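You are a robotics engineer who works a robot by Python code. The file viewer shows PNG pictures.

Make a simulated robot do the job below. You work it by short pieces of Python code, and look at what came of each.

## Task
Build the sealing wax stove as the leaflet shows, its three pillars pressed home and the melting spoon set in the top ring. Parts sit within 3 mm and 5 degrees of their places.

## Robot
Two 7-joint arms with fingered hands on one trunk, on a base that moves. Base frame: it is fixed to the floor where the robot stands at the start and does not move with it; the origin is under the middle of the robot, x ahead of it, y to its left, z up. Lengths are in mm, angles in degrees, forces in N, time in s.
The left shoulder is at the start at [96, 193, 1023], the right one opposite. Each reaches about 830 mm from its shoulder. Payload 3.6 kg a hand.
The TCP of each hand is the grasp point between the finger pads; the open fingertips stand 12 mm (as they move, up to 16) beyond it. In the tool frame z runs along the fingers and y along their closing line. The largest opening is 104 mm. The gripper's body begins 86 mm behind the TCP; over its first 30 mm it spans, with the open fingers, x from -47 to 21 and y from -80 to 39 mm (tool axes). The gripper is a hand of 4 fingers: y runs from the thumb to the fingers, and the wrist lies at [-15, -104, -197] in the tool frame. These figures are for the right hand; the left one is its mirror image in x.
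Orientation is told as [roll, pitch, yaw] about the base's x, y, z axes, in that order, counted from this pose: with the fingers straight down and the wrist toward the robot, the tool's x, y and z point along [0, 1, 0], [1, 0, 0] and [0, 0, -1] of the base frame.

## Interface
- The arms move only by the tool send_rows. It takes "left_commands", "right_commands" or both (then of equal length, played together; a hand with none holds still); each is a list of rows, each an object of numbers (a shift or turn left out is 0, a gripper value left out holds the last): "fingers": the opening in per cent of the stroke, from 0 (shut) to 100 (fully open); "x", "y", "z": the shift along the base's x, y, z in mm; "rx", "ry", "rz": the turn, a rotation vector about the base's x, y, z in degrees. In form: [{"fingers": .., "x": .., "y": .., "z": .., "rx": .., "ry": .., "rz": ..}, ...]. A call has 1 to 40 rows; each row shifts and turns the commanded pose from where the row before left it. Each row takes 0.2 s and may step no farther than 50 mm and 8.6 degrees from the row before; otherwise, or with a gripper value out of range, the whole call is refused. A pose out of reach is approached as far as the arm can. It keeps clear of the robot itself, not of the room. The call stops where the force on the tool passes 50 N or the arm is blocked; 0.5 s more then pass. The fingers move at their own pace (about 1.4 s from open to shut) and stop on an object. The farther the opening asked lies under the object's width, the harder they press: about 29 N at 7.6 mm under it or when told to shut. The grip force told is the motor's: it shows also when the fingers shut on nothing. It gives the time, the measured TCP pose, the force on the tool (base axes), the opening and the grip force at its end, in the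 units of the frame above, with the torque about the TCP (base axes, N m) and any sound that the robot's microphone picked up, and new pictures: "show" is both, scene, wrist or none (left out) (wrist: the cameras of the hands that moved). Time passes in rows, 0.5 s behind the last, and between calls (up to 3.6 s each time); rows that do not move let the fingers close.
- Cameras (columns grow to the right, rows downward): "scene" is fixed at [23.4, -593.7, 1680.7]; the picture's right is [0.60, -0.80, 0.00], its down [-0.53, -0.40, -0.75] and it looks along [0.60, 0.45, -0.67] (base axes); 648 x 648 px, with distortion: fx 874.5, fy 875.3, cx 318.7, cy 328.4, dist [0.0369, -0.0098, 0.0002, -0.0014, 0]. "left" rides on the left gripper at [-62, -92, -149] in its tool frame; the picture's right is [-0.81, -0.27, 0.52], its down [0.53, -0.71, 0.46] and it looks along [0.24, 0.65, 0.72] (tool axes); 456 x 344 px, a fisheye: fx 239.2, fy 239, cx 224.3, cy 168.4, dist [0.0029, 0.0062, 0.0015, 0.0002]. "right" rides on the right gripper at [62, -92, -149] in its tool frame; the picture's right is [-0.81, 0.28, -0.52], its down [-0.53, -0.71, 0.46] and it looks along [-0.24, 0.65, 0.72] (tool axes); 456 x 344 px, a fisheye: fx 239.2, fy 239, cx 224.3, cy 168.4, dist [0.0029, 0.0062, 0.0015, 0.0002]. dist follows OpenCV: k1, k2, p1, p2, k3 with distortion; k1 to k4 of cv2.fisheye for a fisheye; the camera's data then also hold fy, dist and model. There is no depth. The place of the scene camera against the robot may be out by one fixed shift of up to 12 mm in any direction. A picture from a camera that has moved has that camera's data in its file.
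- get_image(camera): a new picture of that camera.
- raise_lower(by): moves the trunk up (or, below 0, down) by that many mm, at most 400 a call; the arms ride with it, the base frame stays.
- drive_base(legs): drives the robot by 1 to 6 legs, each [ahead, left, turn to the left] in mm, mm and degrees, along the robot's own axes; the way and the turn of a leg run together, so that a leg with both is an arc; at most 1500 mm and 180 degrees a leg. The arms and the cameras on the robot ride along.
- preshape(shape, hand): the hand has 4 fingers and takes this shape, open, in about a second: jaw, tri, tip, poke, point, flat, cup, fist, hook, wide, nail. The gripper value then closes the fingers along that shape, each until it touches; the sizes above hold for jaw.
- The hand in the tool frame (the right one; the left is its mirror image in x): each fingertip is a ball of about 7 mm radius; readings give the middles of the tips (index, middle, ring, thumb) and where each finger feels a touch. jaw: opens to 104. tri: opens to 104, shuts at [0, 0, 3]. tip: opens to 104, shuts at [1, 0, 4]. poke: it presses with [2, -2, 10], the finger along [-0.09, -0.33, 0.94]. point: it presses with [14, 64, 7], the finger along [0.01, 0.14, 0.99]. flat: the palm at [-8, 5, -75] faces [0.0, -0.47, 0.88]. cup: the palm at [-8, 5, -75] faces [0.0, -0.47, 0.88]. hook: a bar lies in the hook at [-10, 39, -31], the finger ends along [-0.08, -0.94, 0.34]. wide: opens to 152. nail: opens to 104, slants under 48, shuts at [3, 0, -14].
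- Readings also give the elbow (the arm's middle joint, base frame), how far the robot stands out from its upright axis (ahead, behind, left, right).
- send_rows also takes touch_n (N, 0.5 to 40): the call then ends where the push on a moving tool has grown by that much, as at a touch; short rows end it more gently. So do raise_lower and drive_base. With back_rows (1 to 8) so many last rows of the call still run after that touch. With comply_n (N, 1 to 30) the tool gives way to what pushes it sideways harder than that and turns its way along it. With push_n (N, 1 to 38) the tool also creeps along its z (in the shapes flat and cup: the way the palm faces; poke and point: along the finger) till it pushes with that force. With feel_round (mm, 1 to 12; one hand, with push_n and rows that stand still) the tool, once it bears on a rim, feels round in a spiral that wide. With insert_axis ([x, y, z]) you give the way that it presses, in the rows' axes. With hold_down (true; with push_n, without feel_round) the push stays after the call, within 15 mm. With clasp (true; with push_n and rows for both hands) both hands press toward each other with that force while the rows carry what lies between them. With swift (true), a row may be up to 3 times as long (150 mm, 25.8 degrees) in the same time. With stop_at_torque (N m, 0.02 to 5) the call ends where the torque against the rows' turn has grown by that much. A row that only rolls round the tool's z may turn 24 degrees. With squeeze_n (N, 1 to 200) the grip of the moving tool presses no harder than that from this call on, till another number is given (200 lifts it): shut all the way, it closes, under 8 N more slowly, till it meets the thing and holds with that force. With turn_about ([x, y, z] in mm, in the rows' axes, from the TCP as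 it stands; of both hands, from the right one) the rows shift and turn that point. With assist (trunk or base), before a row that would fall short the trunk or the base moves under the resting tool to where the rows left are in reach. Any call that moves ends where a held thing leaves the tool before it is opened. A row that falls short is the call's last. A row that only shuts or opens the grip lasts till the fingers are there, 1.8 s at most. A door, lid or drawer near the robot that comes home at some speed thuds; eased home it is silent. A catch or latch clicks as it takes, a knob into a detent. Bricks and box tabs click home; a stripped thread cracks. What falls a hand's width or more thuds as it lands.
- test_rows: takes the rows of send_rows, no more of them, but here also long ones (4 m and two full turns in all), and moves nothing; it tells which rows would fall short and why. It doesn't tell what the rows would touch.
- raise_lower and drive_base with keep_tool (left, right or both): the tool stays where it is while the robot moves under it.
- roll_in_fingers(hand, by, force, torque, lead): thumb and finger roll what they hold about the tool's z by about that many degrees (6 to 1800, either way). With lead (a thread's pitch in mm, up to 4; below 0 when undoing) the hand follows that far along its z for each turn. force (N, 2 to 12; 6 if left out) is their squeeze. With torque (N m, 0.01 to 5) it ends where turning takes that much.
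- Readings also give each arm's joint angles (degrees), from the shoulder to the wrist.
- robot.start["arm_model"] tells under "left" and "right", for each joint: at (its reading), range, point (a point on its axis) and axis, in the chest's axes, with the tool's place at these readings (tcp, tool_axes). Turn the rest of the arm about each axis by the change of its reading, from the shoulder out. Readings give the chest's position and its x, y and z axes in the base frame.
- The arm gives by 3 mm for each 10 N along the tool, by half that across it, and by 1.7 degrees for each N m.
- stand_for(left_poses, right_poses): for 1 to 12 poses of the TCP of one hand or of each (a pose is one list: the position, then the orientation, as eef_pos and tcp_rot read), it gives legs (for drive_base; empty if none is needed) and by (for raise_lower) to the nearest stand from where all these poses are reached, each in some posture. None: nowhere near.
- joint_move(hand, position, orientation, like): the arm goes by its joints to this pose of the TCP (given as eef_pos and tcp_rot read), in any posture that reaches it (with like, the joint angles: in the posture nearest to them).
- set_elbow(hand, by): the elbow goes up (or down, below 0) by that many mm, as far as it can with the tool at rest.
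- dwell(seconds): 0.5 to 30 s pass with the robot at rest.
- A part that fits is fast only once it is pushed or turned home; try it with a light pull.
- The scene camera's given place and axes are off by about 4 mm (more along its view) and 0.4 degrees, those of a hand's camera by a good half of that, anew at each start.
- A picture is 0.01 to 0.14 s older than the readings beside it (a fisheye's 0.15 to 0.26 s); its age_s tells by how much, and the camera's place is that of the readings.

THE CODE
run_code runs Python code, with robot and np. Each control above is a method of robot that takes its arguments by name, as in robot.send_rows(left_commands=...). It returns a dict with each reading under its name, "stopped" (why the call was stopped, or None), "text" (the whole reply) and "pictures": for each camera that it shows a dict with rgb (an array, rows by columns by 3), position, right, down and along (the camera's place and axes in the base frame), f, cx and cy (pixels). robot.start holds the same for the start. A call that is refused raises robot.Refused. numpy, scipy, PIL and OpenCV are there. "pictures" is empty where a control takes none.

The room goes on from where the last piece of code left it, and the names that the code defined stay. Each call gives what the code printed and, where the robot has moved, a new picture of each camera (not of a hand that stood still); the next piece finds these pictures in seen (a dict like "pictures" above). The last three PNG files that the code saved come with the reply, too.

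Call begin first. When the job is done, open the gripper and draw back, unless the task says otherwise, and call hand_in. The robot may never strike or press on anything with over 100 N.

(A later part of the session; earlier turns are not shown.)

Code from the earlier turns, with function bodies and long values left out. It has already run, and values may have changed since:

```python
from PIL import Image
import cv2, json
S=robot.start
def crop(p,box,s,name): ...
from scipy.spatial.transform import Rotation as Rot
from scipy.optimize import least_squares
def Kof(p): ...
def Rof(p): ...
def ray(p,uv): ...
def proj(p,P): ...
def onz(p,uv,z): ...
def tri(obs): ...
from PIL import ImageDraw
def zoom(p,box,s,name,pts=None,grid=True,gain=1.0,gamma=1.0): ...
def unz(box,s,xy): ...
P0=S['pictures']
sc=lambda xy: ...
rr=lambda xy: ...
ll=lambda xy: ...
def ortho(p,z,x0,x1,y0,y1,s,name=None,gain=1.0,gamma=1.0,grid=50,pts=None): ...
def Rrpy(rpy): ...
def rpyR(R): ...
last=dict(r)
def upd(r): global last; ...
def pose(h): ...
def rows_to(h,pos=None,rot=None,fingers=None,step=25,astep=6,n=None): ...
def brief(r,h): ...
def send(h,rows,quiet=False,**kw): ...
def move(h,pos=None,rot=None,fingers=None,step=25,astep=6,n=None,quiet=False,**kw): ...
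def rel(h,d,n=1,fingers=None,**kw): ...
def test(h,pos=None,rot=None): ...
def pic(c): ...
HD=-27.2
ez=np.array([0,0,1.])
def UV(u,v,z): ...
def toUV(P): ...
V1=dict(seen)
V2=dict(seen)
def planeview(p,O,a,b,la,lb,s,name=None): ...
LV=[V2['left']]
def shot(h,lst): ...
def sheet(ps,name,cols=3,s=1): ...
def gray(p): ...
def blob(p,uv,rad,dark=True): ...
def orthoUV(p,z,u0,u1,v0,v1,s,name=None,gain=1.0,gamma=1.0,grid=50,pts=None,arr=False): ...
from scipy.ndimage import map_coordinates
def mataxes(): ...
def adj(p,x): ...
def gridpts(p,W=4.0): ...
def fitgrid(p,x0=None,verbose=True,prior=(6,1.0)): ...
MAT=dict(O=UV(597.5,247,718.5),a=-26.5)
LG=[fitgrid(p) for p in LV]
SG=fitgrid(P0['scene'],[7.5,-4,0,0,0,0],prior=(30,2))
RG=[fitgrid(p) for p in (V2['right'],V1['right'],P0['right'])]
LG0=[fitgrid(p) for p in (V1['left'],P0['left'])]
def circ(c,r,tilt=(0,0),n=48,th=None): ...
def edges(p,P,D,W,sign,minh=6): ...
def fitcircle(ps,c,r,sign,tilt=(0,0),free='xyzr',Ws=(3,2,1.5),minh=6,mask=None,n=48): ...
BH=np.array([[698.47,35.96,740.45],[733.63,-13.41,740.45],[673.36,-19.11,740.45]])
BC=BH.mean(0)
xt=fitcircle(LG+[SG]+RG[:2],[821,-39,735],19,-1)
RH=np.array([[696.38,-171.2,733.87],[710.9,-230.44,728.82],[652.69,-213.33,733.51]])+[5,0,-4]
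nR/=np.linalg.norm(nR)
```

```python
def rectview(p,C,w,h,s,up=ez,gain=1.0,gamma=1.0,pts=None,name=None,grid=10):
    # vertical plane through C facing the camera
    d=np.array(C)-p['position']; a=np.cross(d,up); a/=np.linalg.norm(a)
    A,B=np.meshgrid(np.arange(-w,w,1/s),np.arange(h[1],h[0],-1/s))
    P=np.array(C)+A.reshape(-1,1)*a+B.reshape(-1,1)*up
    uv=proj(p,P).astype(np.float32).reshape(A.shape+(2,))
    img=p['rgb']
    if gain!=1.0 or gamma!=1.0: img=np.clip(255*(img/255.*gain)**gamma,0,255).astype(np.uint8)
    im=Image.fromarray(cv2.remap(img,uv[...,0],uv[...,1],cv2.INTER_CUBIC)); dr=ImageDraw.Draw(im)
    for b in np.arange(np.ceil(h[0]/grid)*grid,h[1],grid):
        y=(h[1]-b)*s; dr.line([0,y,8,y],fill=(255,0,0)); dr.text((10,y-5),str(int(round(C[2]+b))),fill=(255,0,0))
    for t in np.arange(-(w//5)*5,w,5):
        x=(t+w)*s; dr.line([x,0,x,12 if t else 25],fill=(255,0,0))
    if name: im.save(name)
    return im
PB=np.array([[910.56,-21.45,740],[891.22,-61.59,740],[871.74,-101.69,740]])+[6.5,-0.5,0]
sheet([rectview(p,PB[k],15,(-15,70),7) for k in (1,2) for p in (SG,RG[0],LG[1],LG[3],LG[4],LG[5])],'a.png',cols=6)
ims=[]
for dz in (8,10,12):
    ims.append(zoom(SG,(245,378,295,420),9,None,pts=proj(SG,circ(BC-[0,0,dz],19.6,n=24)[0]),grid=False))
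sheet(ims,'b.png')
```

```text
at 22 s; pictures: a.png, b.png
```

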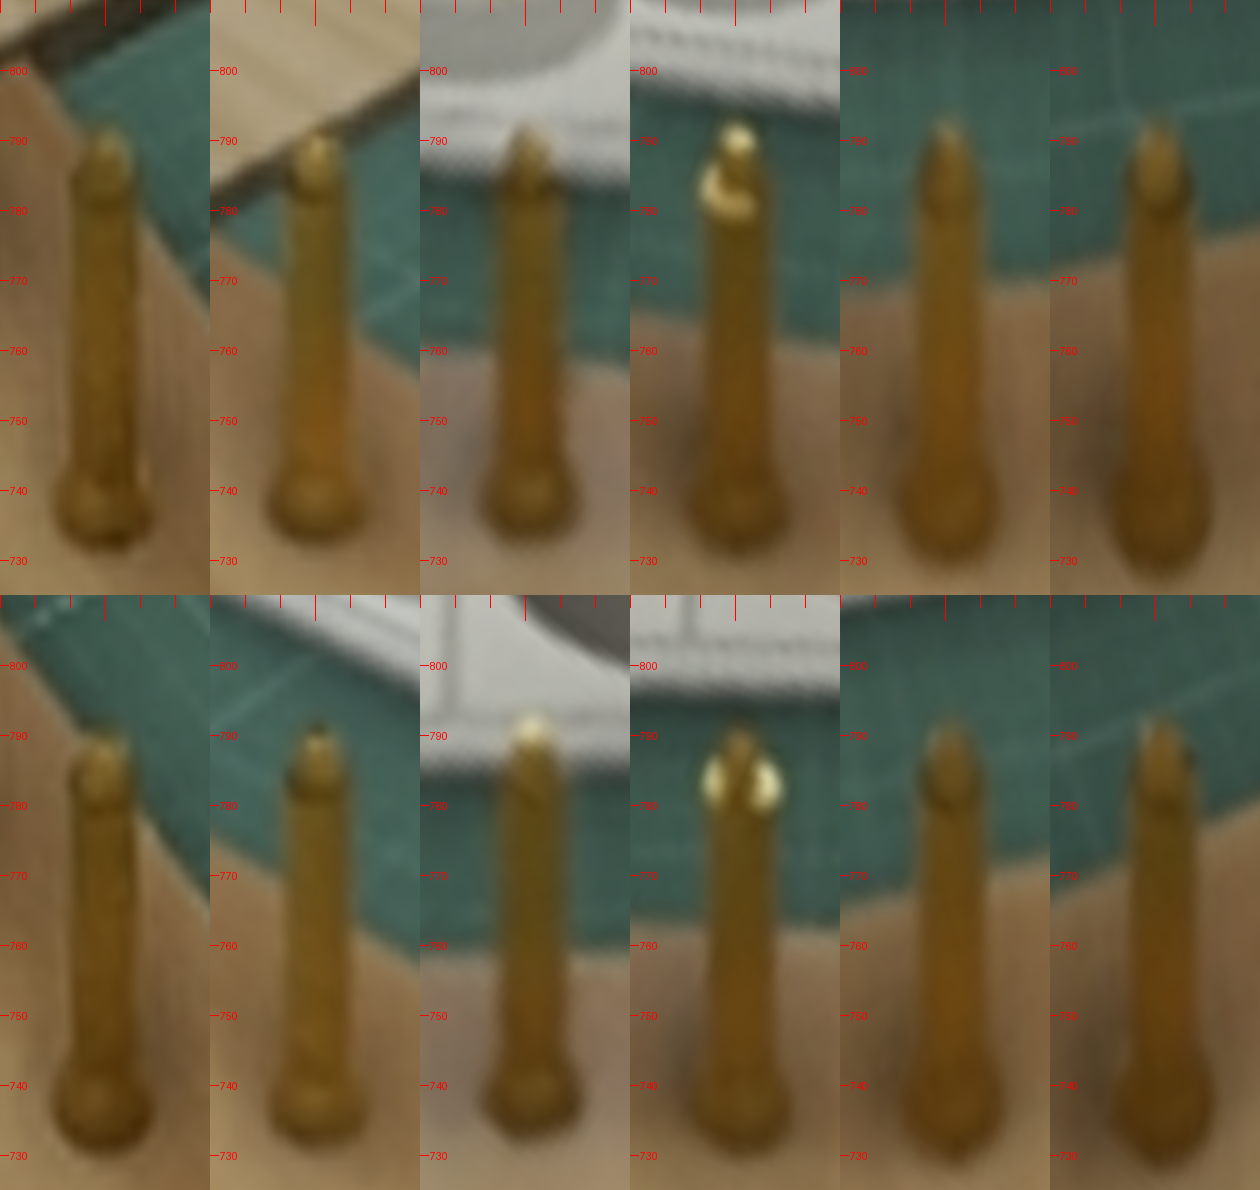

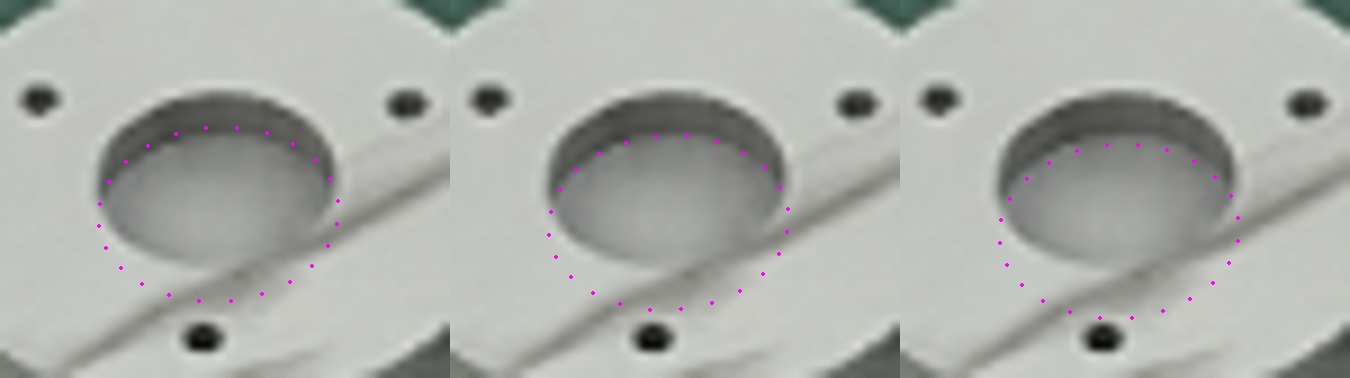

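```python
MNT={}
MNT['left']=dict(t=np.array([-62,-92,-149.]),R=Rot.from_matrix([Rof(q)@q['raw']['tcp'][1] for q in LG]).mean().as_matrix())
P0['right']['tcp']=(np.array(S['right_eef_pos']),Rrpy(S['right_tcp_rot']))
MNT['right']=dict(t=np.array([62,-92,-149.]),R=Rof(RG[0])@V2['right']['tcp'][1])
def tcp_of(h,q):
    R=Rof(q).T@MNT[h]['R']; return q['position']-R@MNT[h]['t'],R
for q in LG:
    p_,R_=tcp_of('left',q); print(p_-q['raw']['tcp'][0],rpyR(R_)-rpyR(q['raw']['tcp'][1]))
VIS={}
X0={'left':np.zeros(6),'right':np.array([5,0,-4.4,-0.1,-0.1,-0.3])}
def vis(h,wait=0.5,verbose=True):
    if wait: upd(robot.dwell(seconds=wait))
    p=pic(h); q=fitgrid(p,X0[h],verbose=False)
    q['vt']=tcp_of(h,q); VIS[h]=q
    if verbose: print('vis',h,q['vt'][0],rpyR(q['vt'][1]),'read',pose(h)[0],'F',last[h+'_ft_force'])
    return q
def scn():
    p=pic('scene'); q=dict(SG); q['rgb']=p['rgb']; return q
def vmove(h,pos=None,rot=None,fingers=None,step=25,astep=6,n=None,**kw):
    # relative to the last visual pose
    p,R=VIS[h]['vt']
    d=np.zeros(3) if pos is None else np.array(pos,float)-p
    if rot is None: rv=np.zeros(3)
    else:
        Rt=Rrpy(rot) if np.array(rot).ndim==1 else rot
        rv=Rot.from_matrix(Rt@R.T).as_rotvec(degrees=True)
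    if n is None: n=int(max(1,np.ceil(np.linalg.norm(d)/step),np.ceil(np.linalg.norm(rv)/astep)))
    row={k:float(v/n) for k,v in zip(('x','y','z','rx','ry','rz'),np.r_[d,rv])}
    if fingers is not None: row['fingers']=float(fingers)
    return send(h,[dict(row) for _ in range(n)],**kw)
vis('left')
vmove('left',[790,-15,830],[0,0,-26.5]); vis('left')
r=upd(robot.preshape(shape='tri',hand='left')); print(r['left_fingertips'],r['left_grip_width'])
for f in (60,45,36,20,8):
    r=send('left',[dict(fingers=f)],quiet=True); print(f,r['left_fingertips'],r['left_grip_width'])
```

```text
[0.   0.99 0.3 ] [0.05 0.21 0.15]
[0.56 0.37 0.98] [-0.02 -0.09 -0.09]
[-0.23  2.84  0.97] [-0.01 -0.08 -0.  ]
[ 2.68 -0.69 -1.42] [0.02 0.08 0.01]
[ 0.58 -1.15  0.08] [-0.07 -0.08 -0.07]
[-1.51 -0.21  0.04] [-0.07 -0.02  0.  ]
[-0.68  0.45 -0.12] [ 0.11 -0.02 -0.  ]
vis left [721.7   98.41 832.38] [  0.2    0.36 -47.1 ] read [722.2  98.  832.6] F [0.5, -0.5, 0.5]
t=24.2 left: pos [791.4, -14.5, 828.0] rot [-0.1, 0.1, -26.6] F [-0.4, -0.1, 0.0] T [-0.02, 0.01, 0.01] w 103.6 gf 0.0 stopped=None left joints allow a turn about the tool's z of: [150.0, -130.0]
vis left [792.13 -15.43 827.63] [  0.05   0.01 -26.53] read [791.4 -14.4 827.7] F [1.0, -0.4, -0.5]
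[[-8.2, 57.4, 3.4], [9.9, 59.1, 3.9], [24.8, -7.0, -52.8], [-0.3, -59.3, 1.7]] 102.1
60 [[-9.1, 37.9, 3.9], [9.1, 38.0, 4.5], [25.2, -7.1, -54.6], [-0.5, -38.4, 3.0]] 62.7
45 [[-9.1, 31.2, 4.2], [8.9, 30.1, 3.4], [25.2, -7.1, -54.6], [0.1, -30.7, 3.4]] 45.9
36 [[-8.0, 23.9, 4.0], [8.9, 24.3, 4.2], [25.2, -7.1, -54.6], [-0.7, -23.0, 2.3]] 34.1
20 [[-9.1, 17.4, 4.4], [8.4, 18.4, 4.3], [25.2, -7.1, -54.6], [0.5, -17.7, 3.4]] 20.0
8 [[-9.9, 11.3, 4.4], [9.1, 10.6, 2.4], [25.1, -7.3, -56.7], [-0.4, -9.9, 2.6]] 7.4
at 32 s; pictures: scene, left
```

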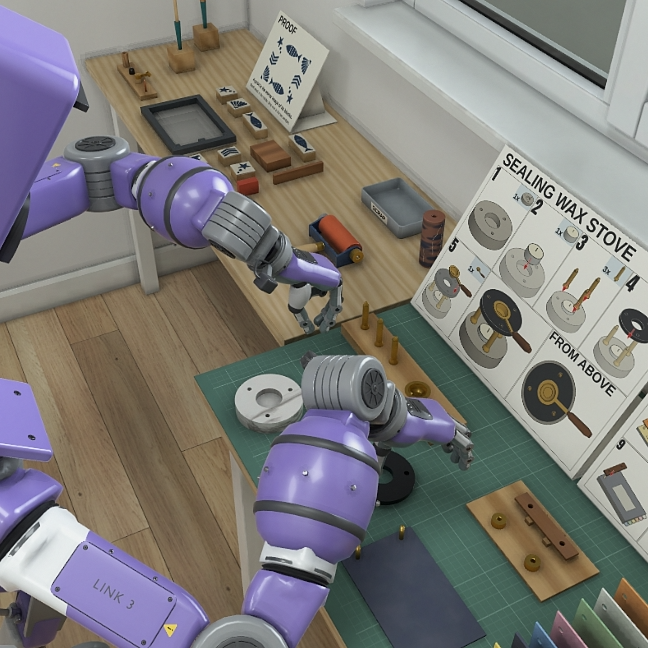

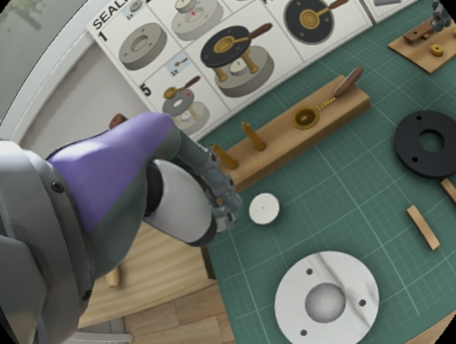

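```python
move('right',UV(640,-70,870),[0,0,HD+10])
for i in range(3):
    vmove('left',[790,-15,830],[0,0,-26.5],fingers=36,quiet=True); vis('left')
sq=scn()
tp,tR=VIS['left']['vt']
tips=np.array([[-8.9,25,4],[8.9,25,4],[0,-25,3]]); tips[:,1]=np.sign(tips[:,1])*(last['left_grip_width']/2+7)
print(last['left_fingertips'],last['left_grip_width'])
TW=tp+tips@tR.T
def ballpts(p,C,r=7,n=16):
    out=[]
    for c in np.array(C).reshape(-1,3):
        d=c-p['position'];d/=np.linalg.norm(d);a=np.cross(d,ez);a/=np.linalg.norm(a);b=np.cross(d,a)
        t=np.arange(n)*2*np.pi/n; out.append(proj(p,c+r*(np.cos(t)[:,None]*a+np.sin(t)[:,None]*b)))
    return np.concatenate(out)
def around(p,C,half,s,name=None,pts=None,**kw):
    u,v=np.round(proj(p,C)).astype(int); return zoom(p,(u-half,v-half,u+half,v+half),s,name,pts=pts,**kw)
sheet([around(sq,tp,35,9,pts=ballpts(sq,TW)),around(VIS['left'],tp,52,6,pts=ballpts(VIS['left'],TW))],'a.png',cols=2)
```

```text
t=33.8 right: pos [531.9, -355.0, 873.3] rot [0.1, 0.1, -17.1] F [-0.7, 0.9, 0.1] T [-0.01, 0.01, 0.03] w 103.5 gf 0.1 stopped=None right joints allow a turn about the tool's z of: [340.0, 0.0]
vis left [789.97 -14.9  829.96] [  0.06   0.01 -26.54] read [788.9 -15.3 829.2] F [0.0, 0.2, -0.3]
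vis left [790.79 -14.26 829.9 ] [  0.07   0.02 -26.54] read [791.5 -14.4 829.7] F [0.1, -0.6, -0.6]
vis left [790.17 -15.74 830.  ] [ -0.17  -0.4  -26.55] read [790.8 -15.7 830.2] F [0.5, 0.9, -0.6]
[[-8.8, 25.8, 4.6], [9.3, 25.9, 4.4], [24.8, -7.1, -55.3], [-0.3, -26.1, 2.5]] 36.4
at 37 s; pictures: scene, right, left, a.png
```

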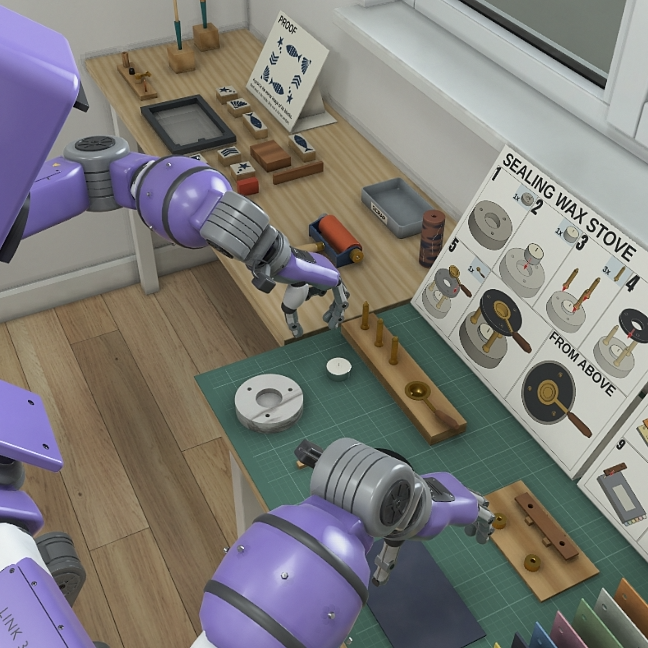

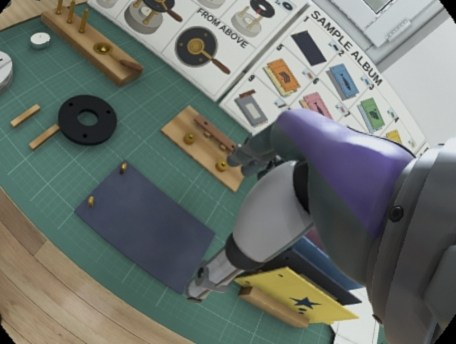

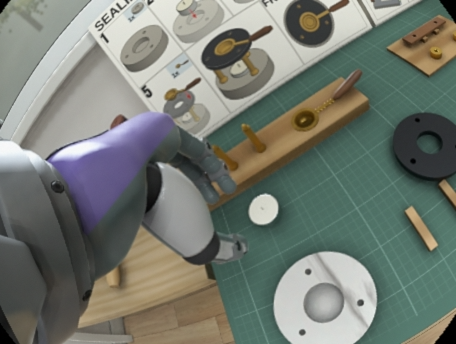

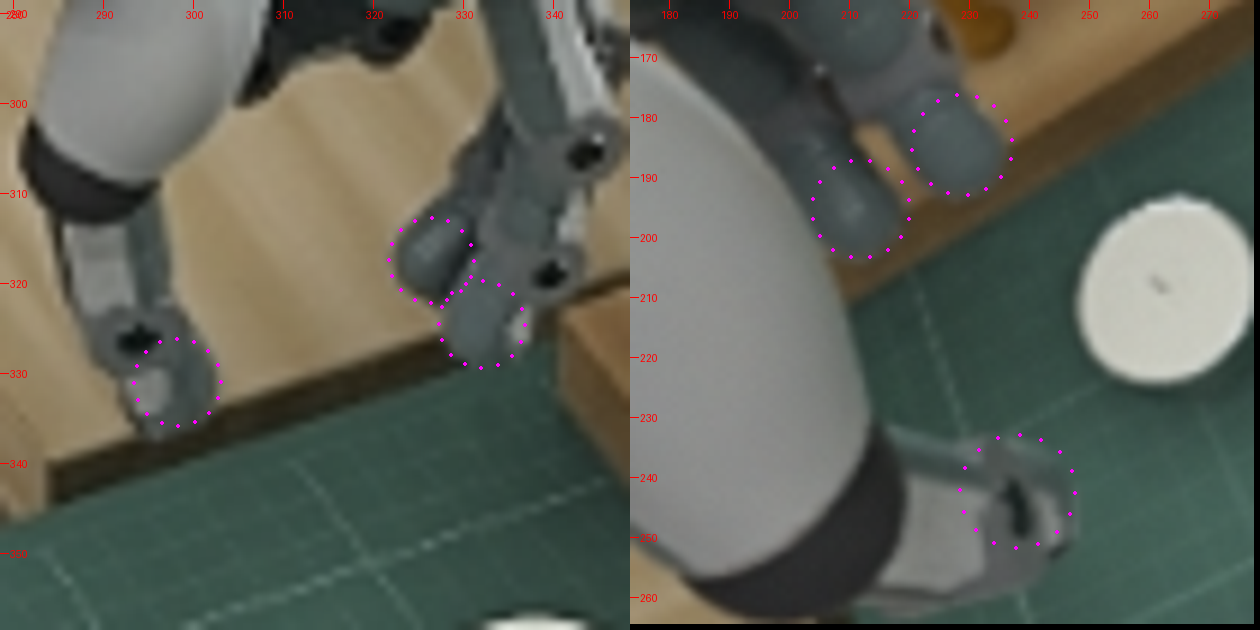

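```python
YAW=-26.5
mu,mv=mataxes()
TL=xt[:3].copy()
g=np.r_[TL[:2],0]-0.8*mu
vmove('left',g+[0,0,765],[0,0,YAW],fingers=52,step=15); vis('left')
vmove('left',g+[0,0,745],[0,0,YAW],step=7,touch_n=5); vis('left')
vmove('left',g+[0,0,734.3],[0,0,YAW],step=4,touch_n=4); q=vis('left')
sq=scn()
sheet([around(sq,TL,40,8),around(q,TL,53,6)],'a.png',cols=2); print(g,last['left_fingertips'])
```

```text
t=38.6 left: pos [821.8, -38.8, 765.1] rot [0.0, 0.1, -26.6] F [-0.6, 0.3, 0.6] T [0.0, -0.01, 0.04] w 52.8 gf 0.1 stopped=None left joints allow a turn about the tool's z of: [120.0, -100.0]
vis left [821.82 -38.97 766.01] [ -0.02   0.04 -26.61] read [821.7 -38.6 765.3] F [0.0, 0.8, 0.4]
t=40.3 left: pos [823.1, -36.6, 744.6] rot [0.0, 0.0, -26.6] F [0.0, 0.3, -0.1] T [0.01, -0.04, 0.01] w 52.8 gf 0.0 stopped=None left joints allow a turn about the tool's z of: [120.0, -100.0]
vis left [822.54 -36.23 744.46] [ -0.02  -0.01 -26.58] read [823.  -36.6 744.7] F [-0.6, -0.2, 0.4]
t=42.0 left: pos [823.0, -38.7, 740.0] rot [0.0, 0.0, -26.5] F [-1.0, 1.7, 1.6] T [-0.02, -0.08, 0.07] w 53.5 gf 0.1 stopped=stopped in row 3 (left hand): the force on the tool changed by as much as was asked; the commanded pose now lies on the row's line, as far along as the tool got left joints allow a turn about the tool's z of: [120.0, -100.0] | stopped in row 3 (left hand): the force on the tool changed by as much as was asked; the commanded pose now lies on the row's line, as far along as the tool got | left_touch: [-, [7.9, 46.5, 0.8], -, -]
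vis left [822.4  -37.94 741.26] [  0.02  -0.16 -26.47] read [822.7 -38.9 740.3] F [-1.2, 0.7, 1.3]
[822.11 -38.09   0.  ] [[-9.1, 33.2, 3.4], [9.3, 33.2, 4.8], [24.8, -7.1, -55.3], [1.1, -35.7, 3.4]]
at 43 s; pictures: scene, left, a.png
```

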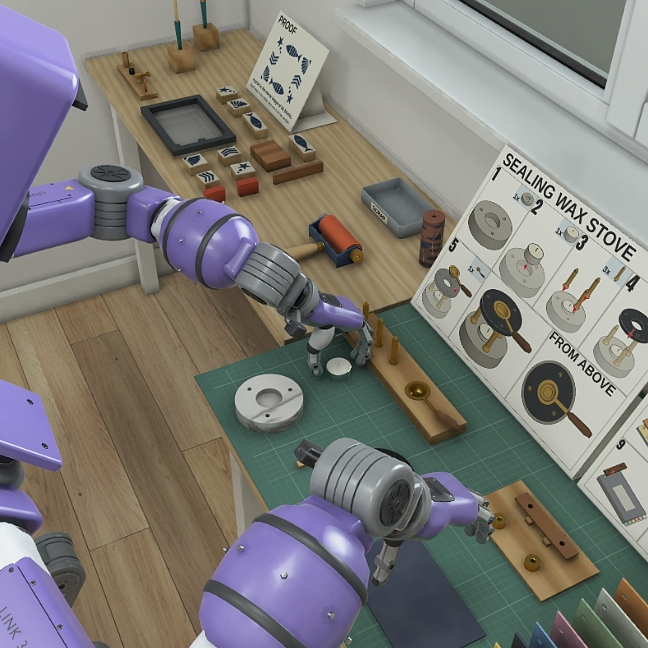

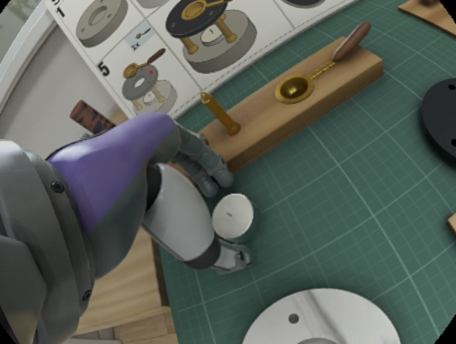

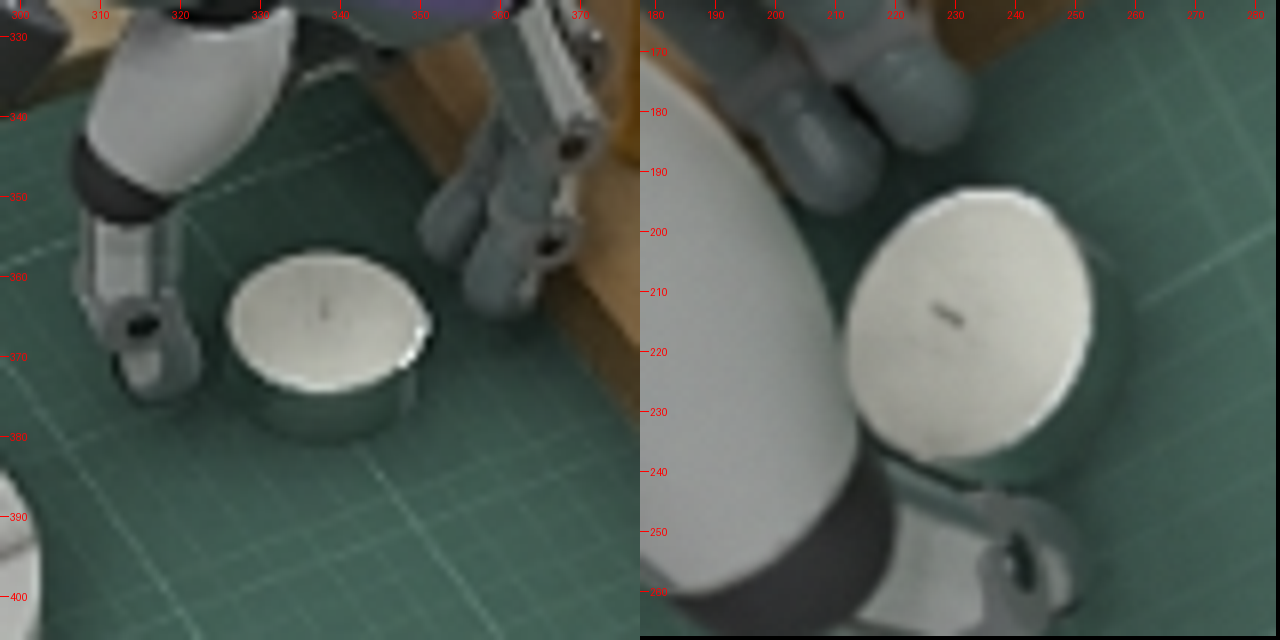

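```python
rel('left',[0,0,20],n=2); vis('left')
YT=YAW-60
yt=Rrpy([0,0,YT])[:,1]
g=np.r_[TL[:2],0]-0.8*yt
test('left',g+[0,0,760],[0,0,YT])
vmove('left',g+[0,0,760],[0,0,YT],fingers=49,astep=6,touch_n=5); vis('left')
vmove('left',g+[0,0,743],[0,0,YT],step=7,touch_n=4); vis('left')
vmove('left',g+[0,0,734.3],[0,0,YT],step=3,touch_n=3); q=vis('left')
sq=scn()
sheet([around(sq,TL,40,8),around(q,TL,53,6)],'a.png',cols=2); print(g,last['left_fingertips'])
```

```text
t=43.4 left: pos [821.9, -38.8, 759.7] rot [0.0, 0.2, -26.6] F [-0.1, 0.1, -0.2] T [0.0, 0.05, 0.01] w 53.7 gf 0.1 stopped=None left joints allow a turn about the tool's z of: [120.0, -100.0]
vis left [821.65 -38.21 760.38] [ -0.03   0.03 -26.58] read [821.9 -38.8 759.7] F [0.0, 0.7, -0.4]
every row is in reach
left fingertips at the last pose, as now bent (base frame): [[817.0, -71.0, 756.0], [835.0, -70.0, 756.0], [848.0, -28.0, 815.0], [822.0, -2.0, 757.0]]
t=46.4 left: pos [823.5, -37.6, 760.5] rot [-0.1, 0.0, -86.4] F [-0.5, 0.3, -1.5] T [0.02, -0.01, 0.01] w 50.1 gf 0.1 stopped=None left joints allow a turn about the tool's z of: [60.0, -160.0]
vis left [824.04 -34.75 760.68] [ -0.09   0.04 -86.28] read [823.7 -37.5 761. ] F [-0.1, 0.3, -0.3]
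t=48.1 left: pos [824.4, -41.2, 742.2] rot [-0.1, 0.1, -86.1] F [0.3, -0.6, 0.2] T [0.03, 0.03, 0.02] w 50.1 gf 0.0 stopped=None left joints allow a turn about the tool's z of: [60.0, -160.0]
vis left [823.46 -38.96 742.11] [ -0.07   0.05 -86.23] read [824.3 -41.2 742.1] F [-0.7, -0.2, 0.3]
t=49.6 left: pos [823.8, -38.2, 734.9] rot [-0.1, 0.0, -86.7] F [0.3, 0.5, 0.0] T [0.0, -0.03, -0.01] w 50.1 gf 0.1 stopped=None left joints allow a turn about the tool's z of: [60.0, -160.0]
vis left [822.54 -36.11 736.08] [ -0.08   0.05 -86.72] read [823.7 -38.2 734.9] F [-0.4, 0.7, -0.1]
[822.78 -37.65   0.  ] [[-9.4, 33.0, 3.3], [7.9, 32.3, 5.0], [24.8, -7.1, -55.3], [0.1, -32.9, 2.5]]
at 50 s; pictures: scene, left, a.png
```

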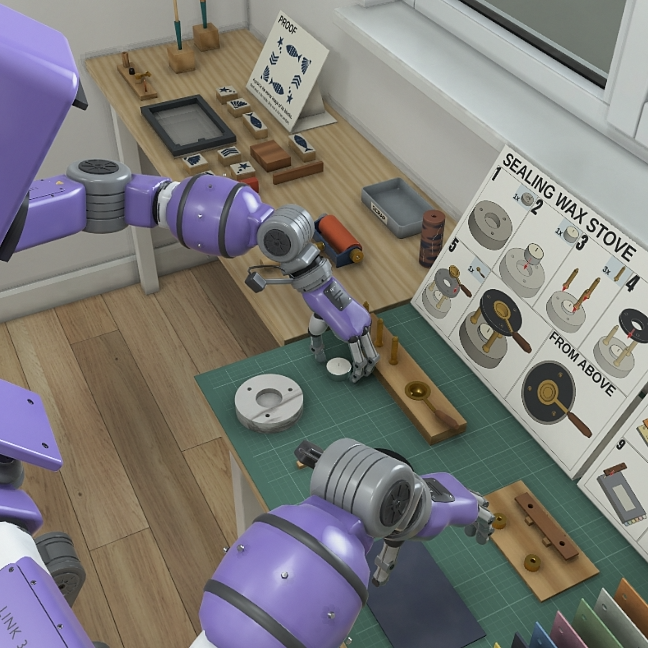

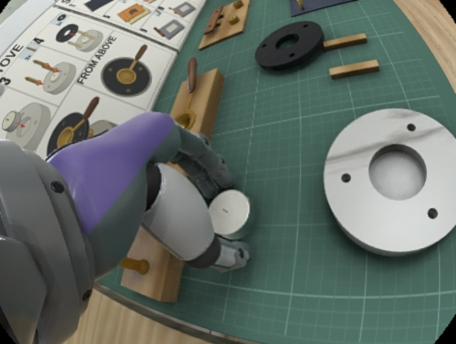

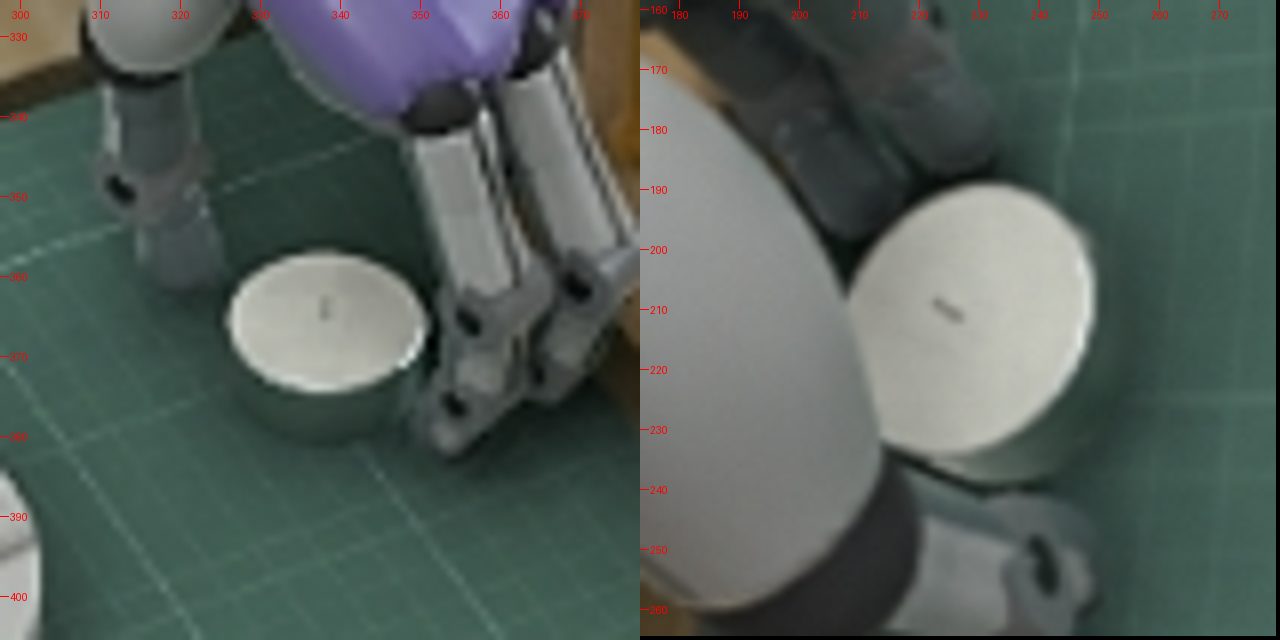

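```python
vmove('left',g+[0,0,734.3],None,n=1,touch_n=3); q=vis('left')
r=send('left',[dict(fingers=20)],squeeze_n=8); print(r['left_fingertips'])
q=vis('left'); print(last['left_grip_width'],last['left_gripper_force'])
xt0=fitcircle([q,scn()],TL,19,-1,free='xyzr')
rel('left',[0,0,8],n=2); rel('left',[0,0,24],n=3); q=vis('left'); sq=scn()
C=q['vt'][0]
sheet([around(sq,C,40,8),around(q,C,53,6)],'a.png',cols=2)
```

```text
t=50.7 left: pos [821.9, -39.5, 733.1] rot [-0.1, 0.0, -86.7] F [-0.3, -0.2, 0.4] T [-0.02, 0.02, -0.01] w 50.1 gf 0.0 stopped=None left joints allow a turn about the tool's z of: [60.0, -160.0]
vis left [822.16 -37.71 734.09] [ -0.08   0.04 -86.75] read [822.  -39.3 733.1] F [0.2, 0.1, 0.5]
t=52.5 left: pos [823.2, -38.9, 731.9] rot [-0.1, 0.0, -86.7] F [-0.4, -0.7, 0.1] T [-0.01, -0.04, 0.0] w 30.0 gf 5.1 stopped=None left joints allow a turn about the tool's z of: [60.0, -160.0] | left_mean force: [0.01, -0.17, 0.23] | left_touch: [[-8.4, 18.7, 4.3], [6.0, 16.6, 4.0], -, [-1.2, -18.4, 3.3]]
[[-9.0, 22.5, 4.2], [8.6, 21.1, 4.0], [25.4, -6.6, -61.0], [-0.1, -23.8, 2.4]]
vis left [822.18 -37.64 733.1 ] [ -0.08   0.05 -86.73] read [823.2 -38.8 731.9] F [-0.3, -0.7, -0.5]
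32.0 5.8
circle [822.12 -39.17 734.38  18.93   0.     0.  ] n 78 med 0.14
t=53.8 left: pos [823.3, -39.3, 740.0] rot [-0.1, 0.0, -86.7] F [0.6, -0.1, 0.2] T [0.0, 0.0, 0.01] w 31.8 gf 5.3 stopped=None left joints allow a turn about the tool's z of: [50.0, -160.0] | left_touch: [[-7.5, 17.7, 4.2], [6.0, 16.9, 4.2], -, [-0.8, -17.8, 3.2]]
t=54.9 left: pos [823.8, -39.5, 763.1] rot [-0.1, 0.1, -86.7] F [0.0, -1.2, -0.7] T [0.01, 0.02, 0.04] w 31.8 gf 6.2 stopped=None left joints allow a turn about the tool's z of: [60.0, -160.0] | left_touch: [[-7.9, 17.9, 4.4], [6.0, 17.5, 3.4], -, [-0.7, -18.1, 2.5]]
vis left [822.89 -38.53 763.83] [ -0.07   0.06 -86.72] read [823.9 -39.8 763.2] F [0.6, -0.2, 0.5]
at 55 s; pictures: scene, left, a.png
```

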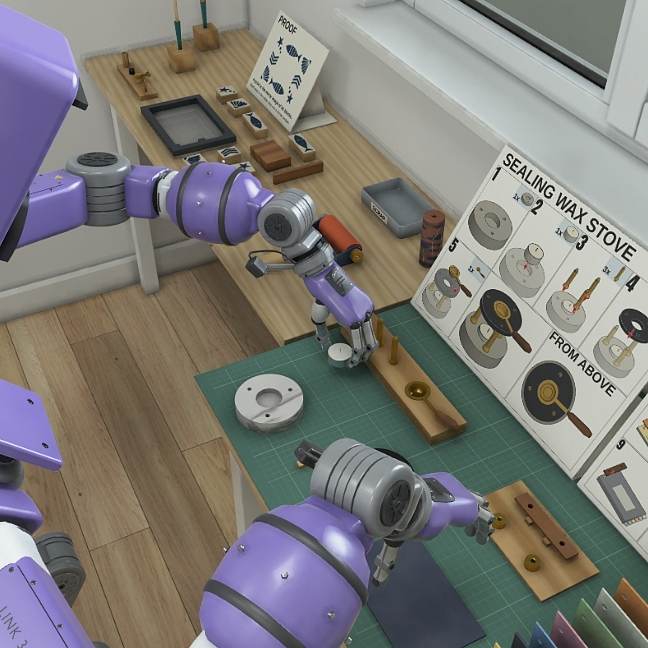

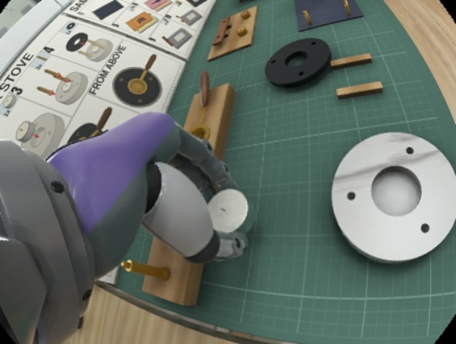

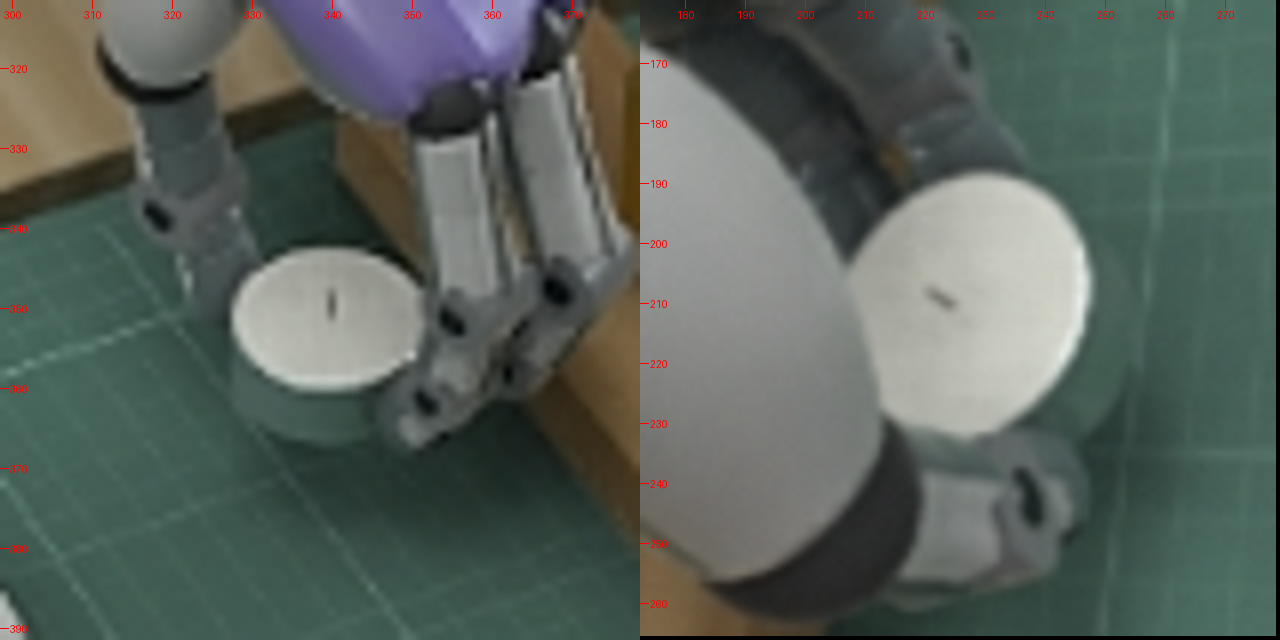

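```python
x=fitcircle([q,sq],q['vt'][0]+[0,-1,1.3],19,-1,free='xyzab')
offT=(x[:3]-q['vt'][0])@q['vt'][1]; print(offT)
YT=-50
Rt=Rrpy([0,0,YT])
vmove('left',[770,-22,785],[0,0,-70],step=15,quiet=True); vis('left')
vmove('left',np.r_[BC[:2],768]-Rt@offT,[0,0,YT],step=12); q=vis('left'); sq=scn()
x=fitcircle([q,sq],q['vt'][0]+q['vt'][1]@offT,19,-1,free='xyzab',Ws=(2,1.5,1))
print((x[:3]-q['vt'][0])@q['vt'][1], x[:3]-BC)
C=q['vt'][0]
pp=circ(x[:3],19,x[4:],n=24)[0]
sheet([around(sq,C,40,8,pts=proj(sq,pp)),around(q,C,53,6,pts=proj(q,pp))],'a.png',cols=2)
```

```text
circle [822.98 -40.24 765.16  19.     0.91  -1.53] n 77 med 0.15
[-0.    1.71 -1.33]
vis left [769.58 -22.74 787.07] [  0.31   0.25 -69.84] read [769.3 -24.2 786.8] F [-0.6, 0.1, 0.4]
t=58.9 left: pos [700.4, 1.0, 765.7] rot [0.1, -0.2, -50.3] F [-0.9, 0.0, 0.3] T [0.0, 0.02, 0.0] w 31.6 gf 7.9 stopped=None left joints allow a turn about the tool's z of: [220.0, -110.0] | left_touch: [[-8.5, 18.4, 3.7], [7.2, 15.8, 3.2], -, [-1.4, -17.7, 3.1]]
vis left [700.81   2.65 765.98] [  0.11  -0.25 -50.33] read [700.6   1.2 765.6] F [0.0, -0.5, -0.6]
circle [702.45   1.83 766.73  19.    -3.21  -1.22] n 73 med 0.16
[ 0.75  1.68 -0.74] [ 0.63  0.69 26.28]
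at 59 s; pictures: scene, left, a.png
```

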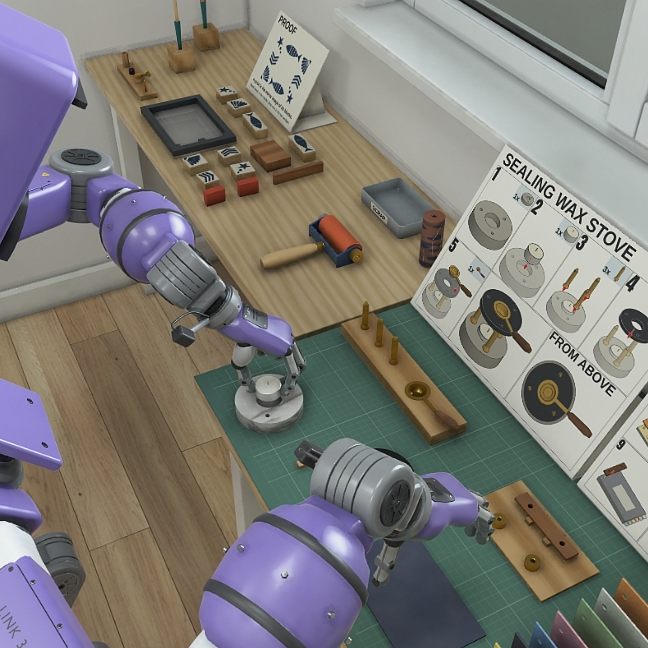

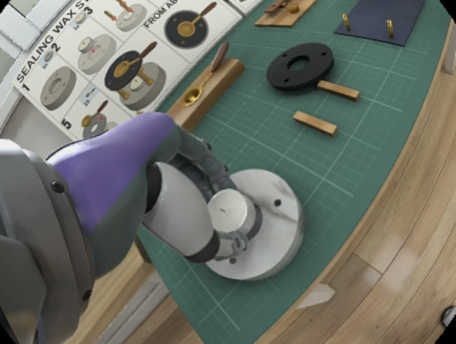

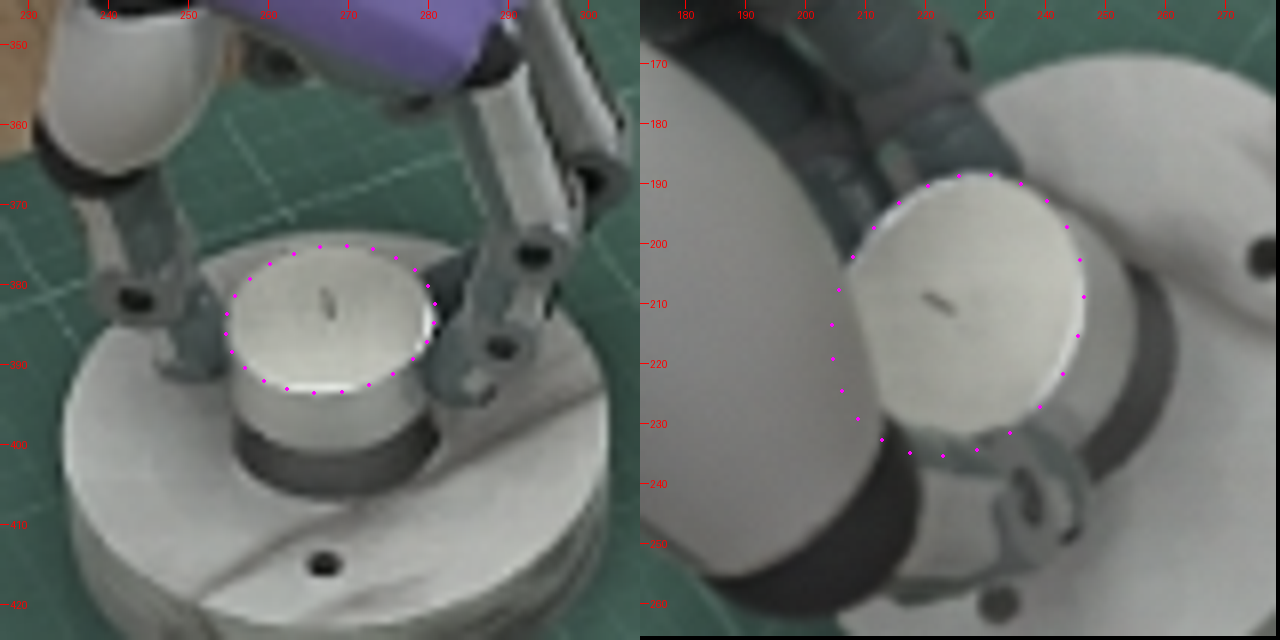

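```python
def tea_meas():
    global offT
    q=vis('left'); sq=scn()
    x=fitcircle([q,sq],q['vt'][0]+q['vt'][1]@offT,19,-1,free='xyzab',Ws=(2,1.5,1))
    n=Rot.from_rotvec([x[4],x[5],0],degrees=True).apply(ez); b=x[:3]-15.5*n
    offT=(x[:3]-q['vt'][0])@q['vt'][1]; print('off',offT,'bottom-BC',b-BC)
    C=q['vt'][0]; pp=circ(b,18.8,x[4:],n=24)[0]
    sheet([around(sq,C,40,8,pts=proj(sq,pp)),around(q,C,53,6,pts=proj(q,pp))],'a.png',cols=2)
    return x,b
offT=(x[:3]-q['vt'][0])@q['vt'][1]
Rn=Rot.from_rotvec([2.8,1.0,0],degrees=True).as_matrix()@q['vt'][1]
vmove('left',np.r_[BC[:2],758.5]-Rn@offT,Rn,n=3,touch_n=3)
x,b=tea_meas()
```

```text
t=60.5 left: pos [698.8, 1.3, 757.6] rot [0.9, 2.8, -50.2] F [0.0, -0.3, -0.6] T [-0.03, 0.0, 0.0] w 32.3 gf 5.9 stopped=None left joints allow a turn about the tool's z of: [210.0, -120.0] | left_touch: [[-7.6, 17.4, 3.9], [7.4, 16.7, 4.0], -, [0.5, -17.8, 2.9]]
vis left [699.39   2.47 758.1 ] [  0.89   2.68 -50.26] read [698.9   1.5 757.7] F [-0.6, 0.3, 0.5]
circle [701.08   1.42 758.94  19.     1.17  -0.09] n 78 med 0.15
off [ 0.65  1.85 -0.91] bottom-BC [-0.71  0.59  2.99]
at 61 s; pictures: scene, left, a.png
```

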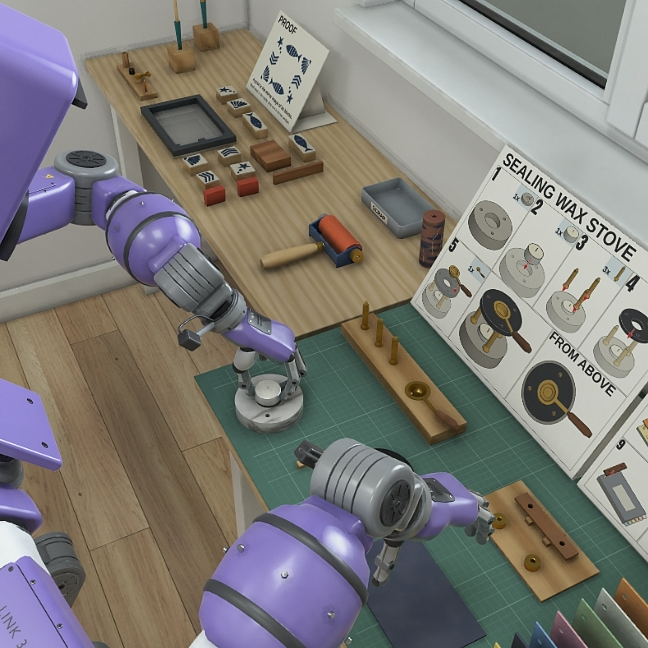

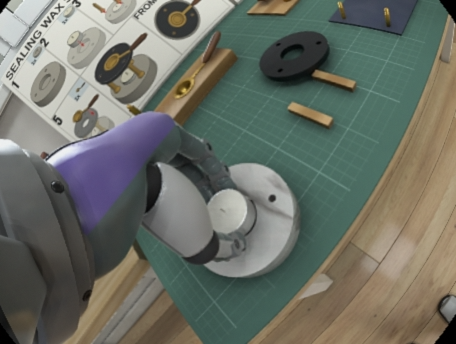

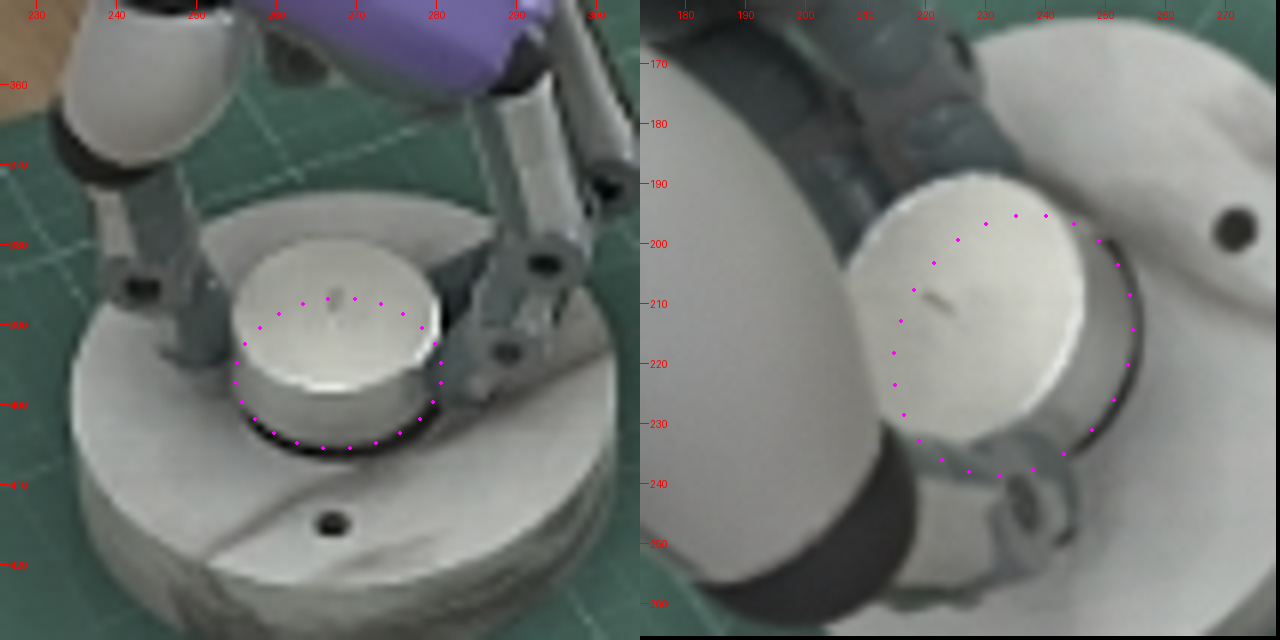

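```python
rows=[dict(x=0.6,y=-0.5,z=-1.0)]+[dict(z=-1.0) for _ in range(7)]
send('left',rows,touch_n=2.5)
x,b=tea_meas()
```

```text
t=62.6 left: pos [700.5, 0.5, 756.2] rot [0.9, 2.7, -50.1] F [-0.5, 0.2, 1.6] T [0.0, -0.01, -0.01] w 30.6 gf 6.5 stopped=stopped in row 5 (left hand): the force on the tool changed by as much as was asked; the commanded pose now lies on the row's line, as far along as the tool got left joints allow a turn about the tool's z of: [210.0, -120.0] | stopped in row 5 (left hand): the force on the tool changed by as much as was asked; the commanded pose now lies on the row's line, as far along as the tool got | left_touch: [[-8.9, 20.3, 5.5], [7.6, 17.0, 4.0], -, [-1.5, -18.9, 3.5]]
vis left [700.91   1.62 755.66] [  0.88   2.64 -50.26] read [700.6   0.4 756.2] F [-0.1, 0.5, 0.5]
circle [702.45   0.58 756.07  19.    -0.17   1.05] n 75 med 0.19
off [ 0.52  1.77 -0.49] bottom-BC [ 0.34 -0.61  0.13]
at 63 s; pictures: scene, a.png
```

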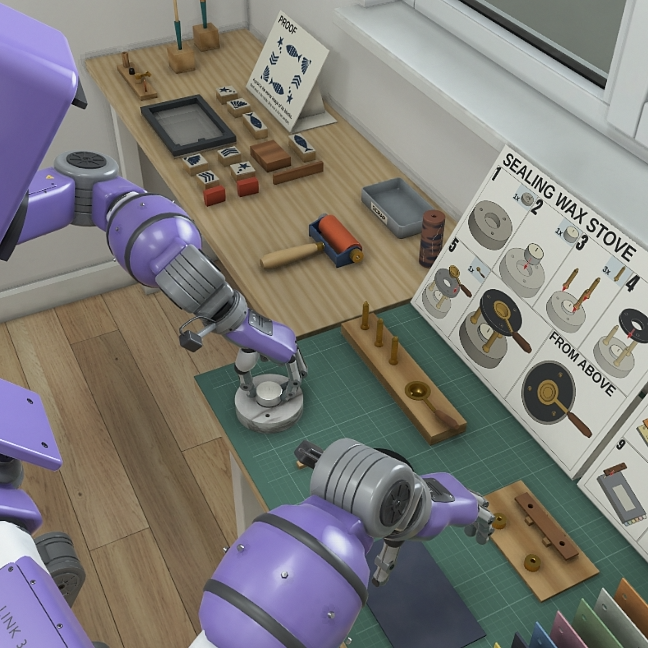

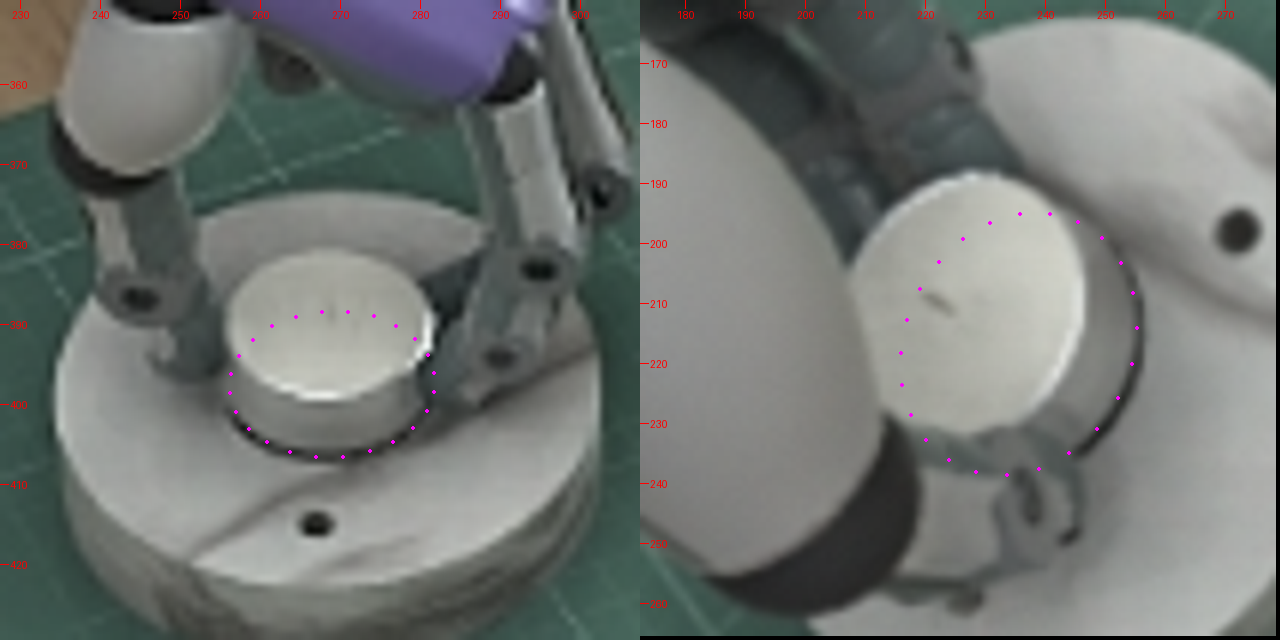

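```python
rows=[dict(x=-0.7,y=0.4,z=0.3)]+[dict(z=-0.8) for _ in range(8)]
send('left',rows,touch_n=2.5)
x,b=tea_meas()
```

```text
t=64.7 left: pos [700.0, 1.7, 754.9] rot [0.9, 2.7, -50.1] F [0.7, 0.6, 1.4] T [-0.04, 0.0, -0.02] w 31.5 gf 7.5 stopped=stopped in row 5 (left hand): the force on the tool changed by as much as was asked; the commanded pose now lies on the row's line, as far along as the tool got left joints allow a turn about the tool's z of: [210.0, -110.0] | stopped in row 5 (left hand): the force on the tool changed by as much as was asked; the commanded pose now lies on the row's line, as far along as the tool got | left_touch: [[-9.2, 18.8, 5.8], [7.1, 17.1, 3.6], -, [-1.3, -18.2, 3.1]]
vis left [699.71   1.85 755.96] [  0.86   2.65 -50.27] read [699.7   1.9 756.1] F [0.1, -0.8, -0.4]
circle [700.49   0.81 757.82  19.     1.64  -0.17] n 78 med 0.18
off [-0.03  1.21 -1.91] bottom-BC [-1.29  0.11  1.87]
at 65 s; pictures: scene, a.png
```

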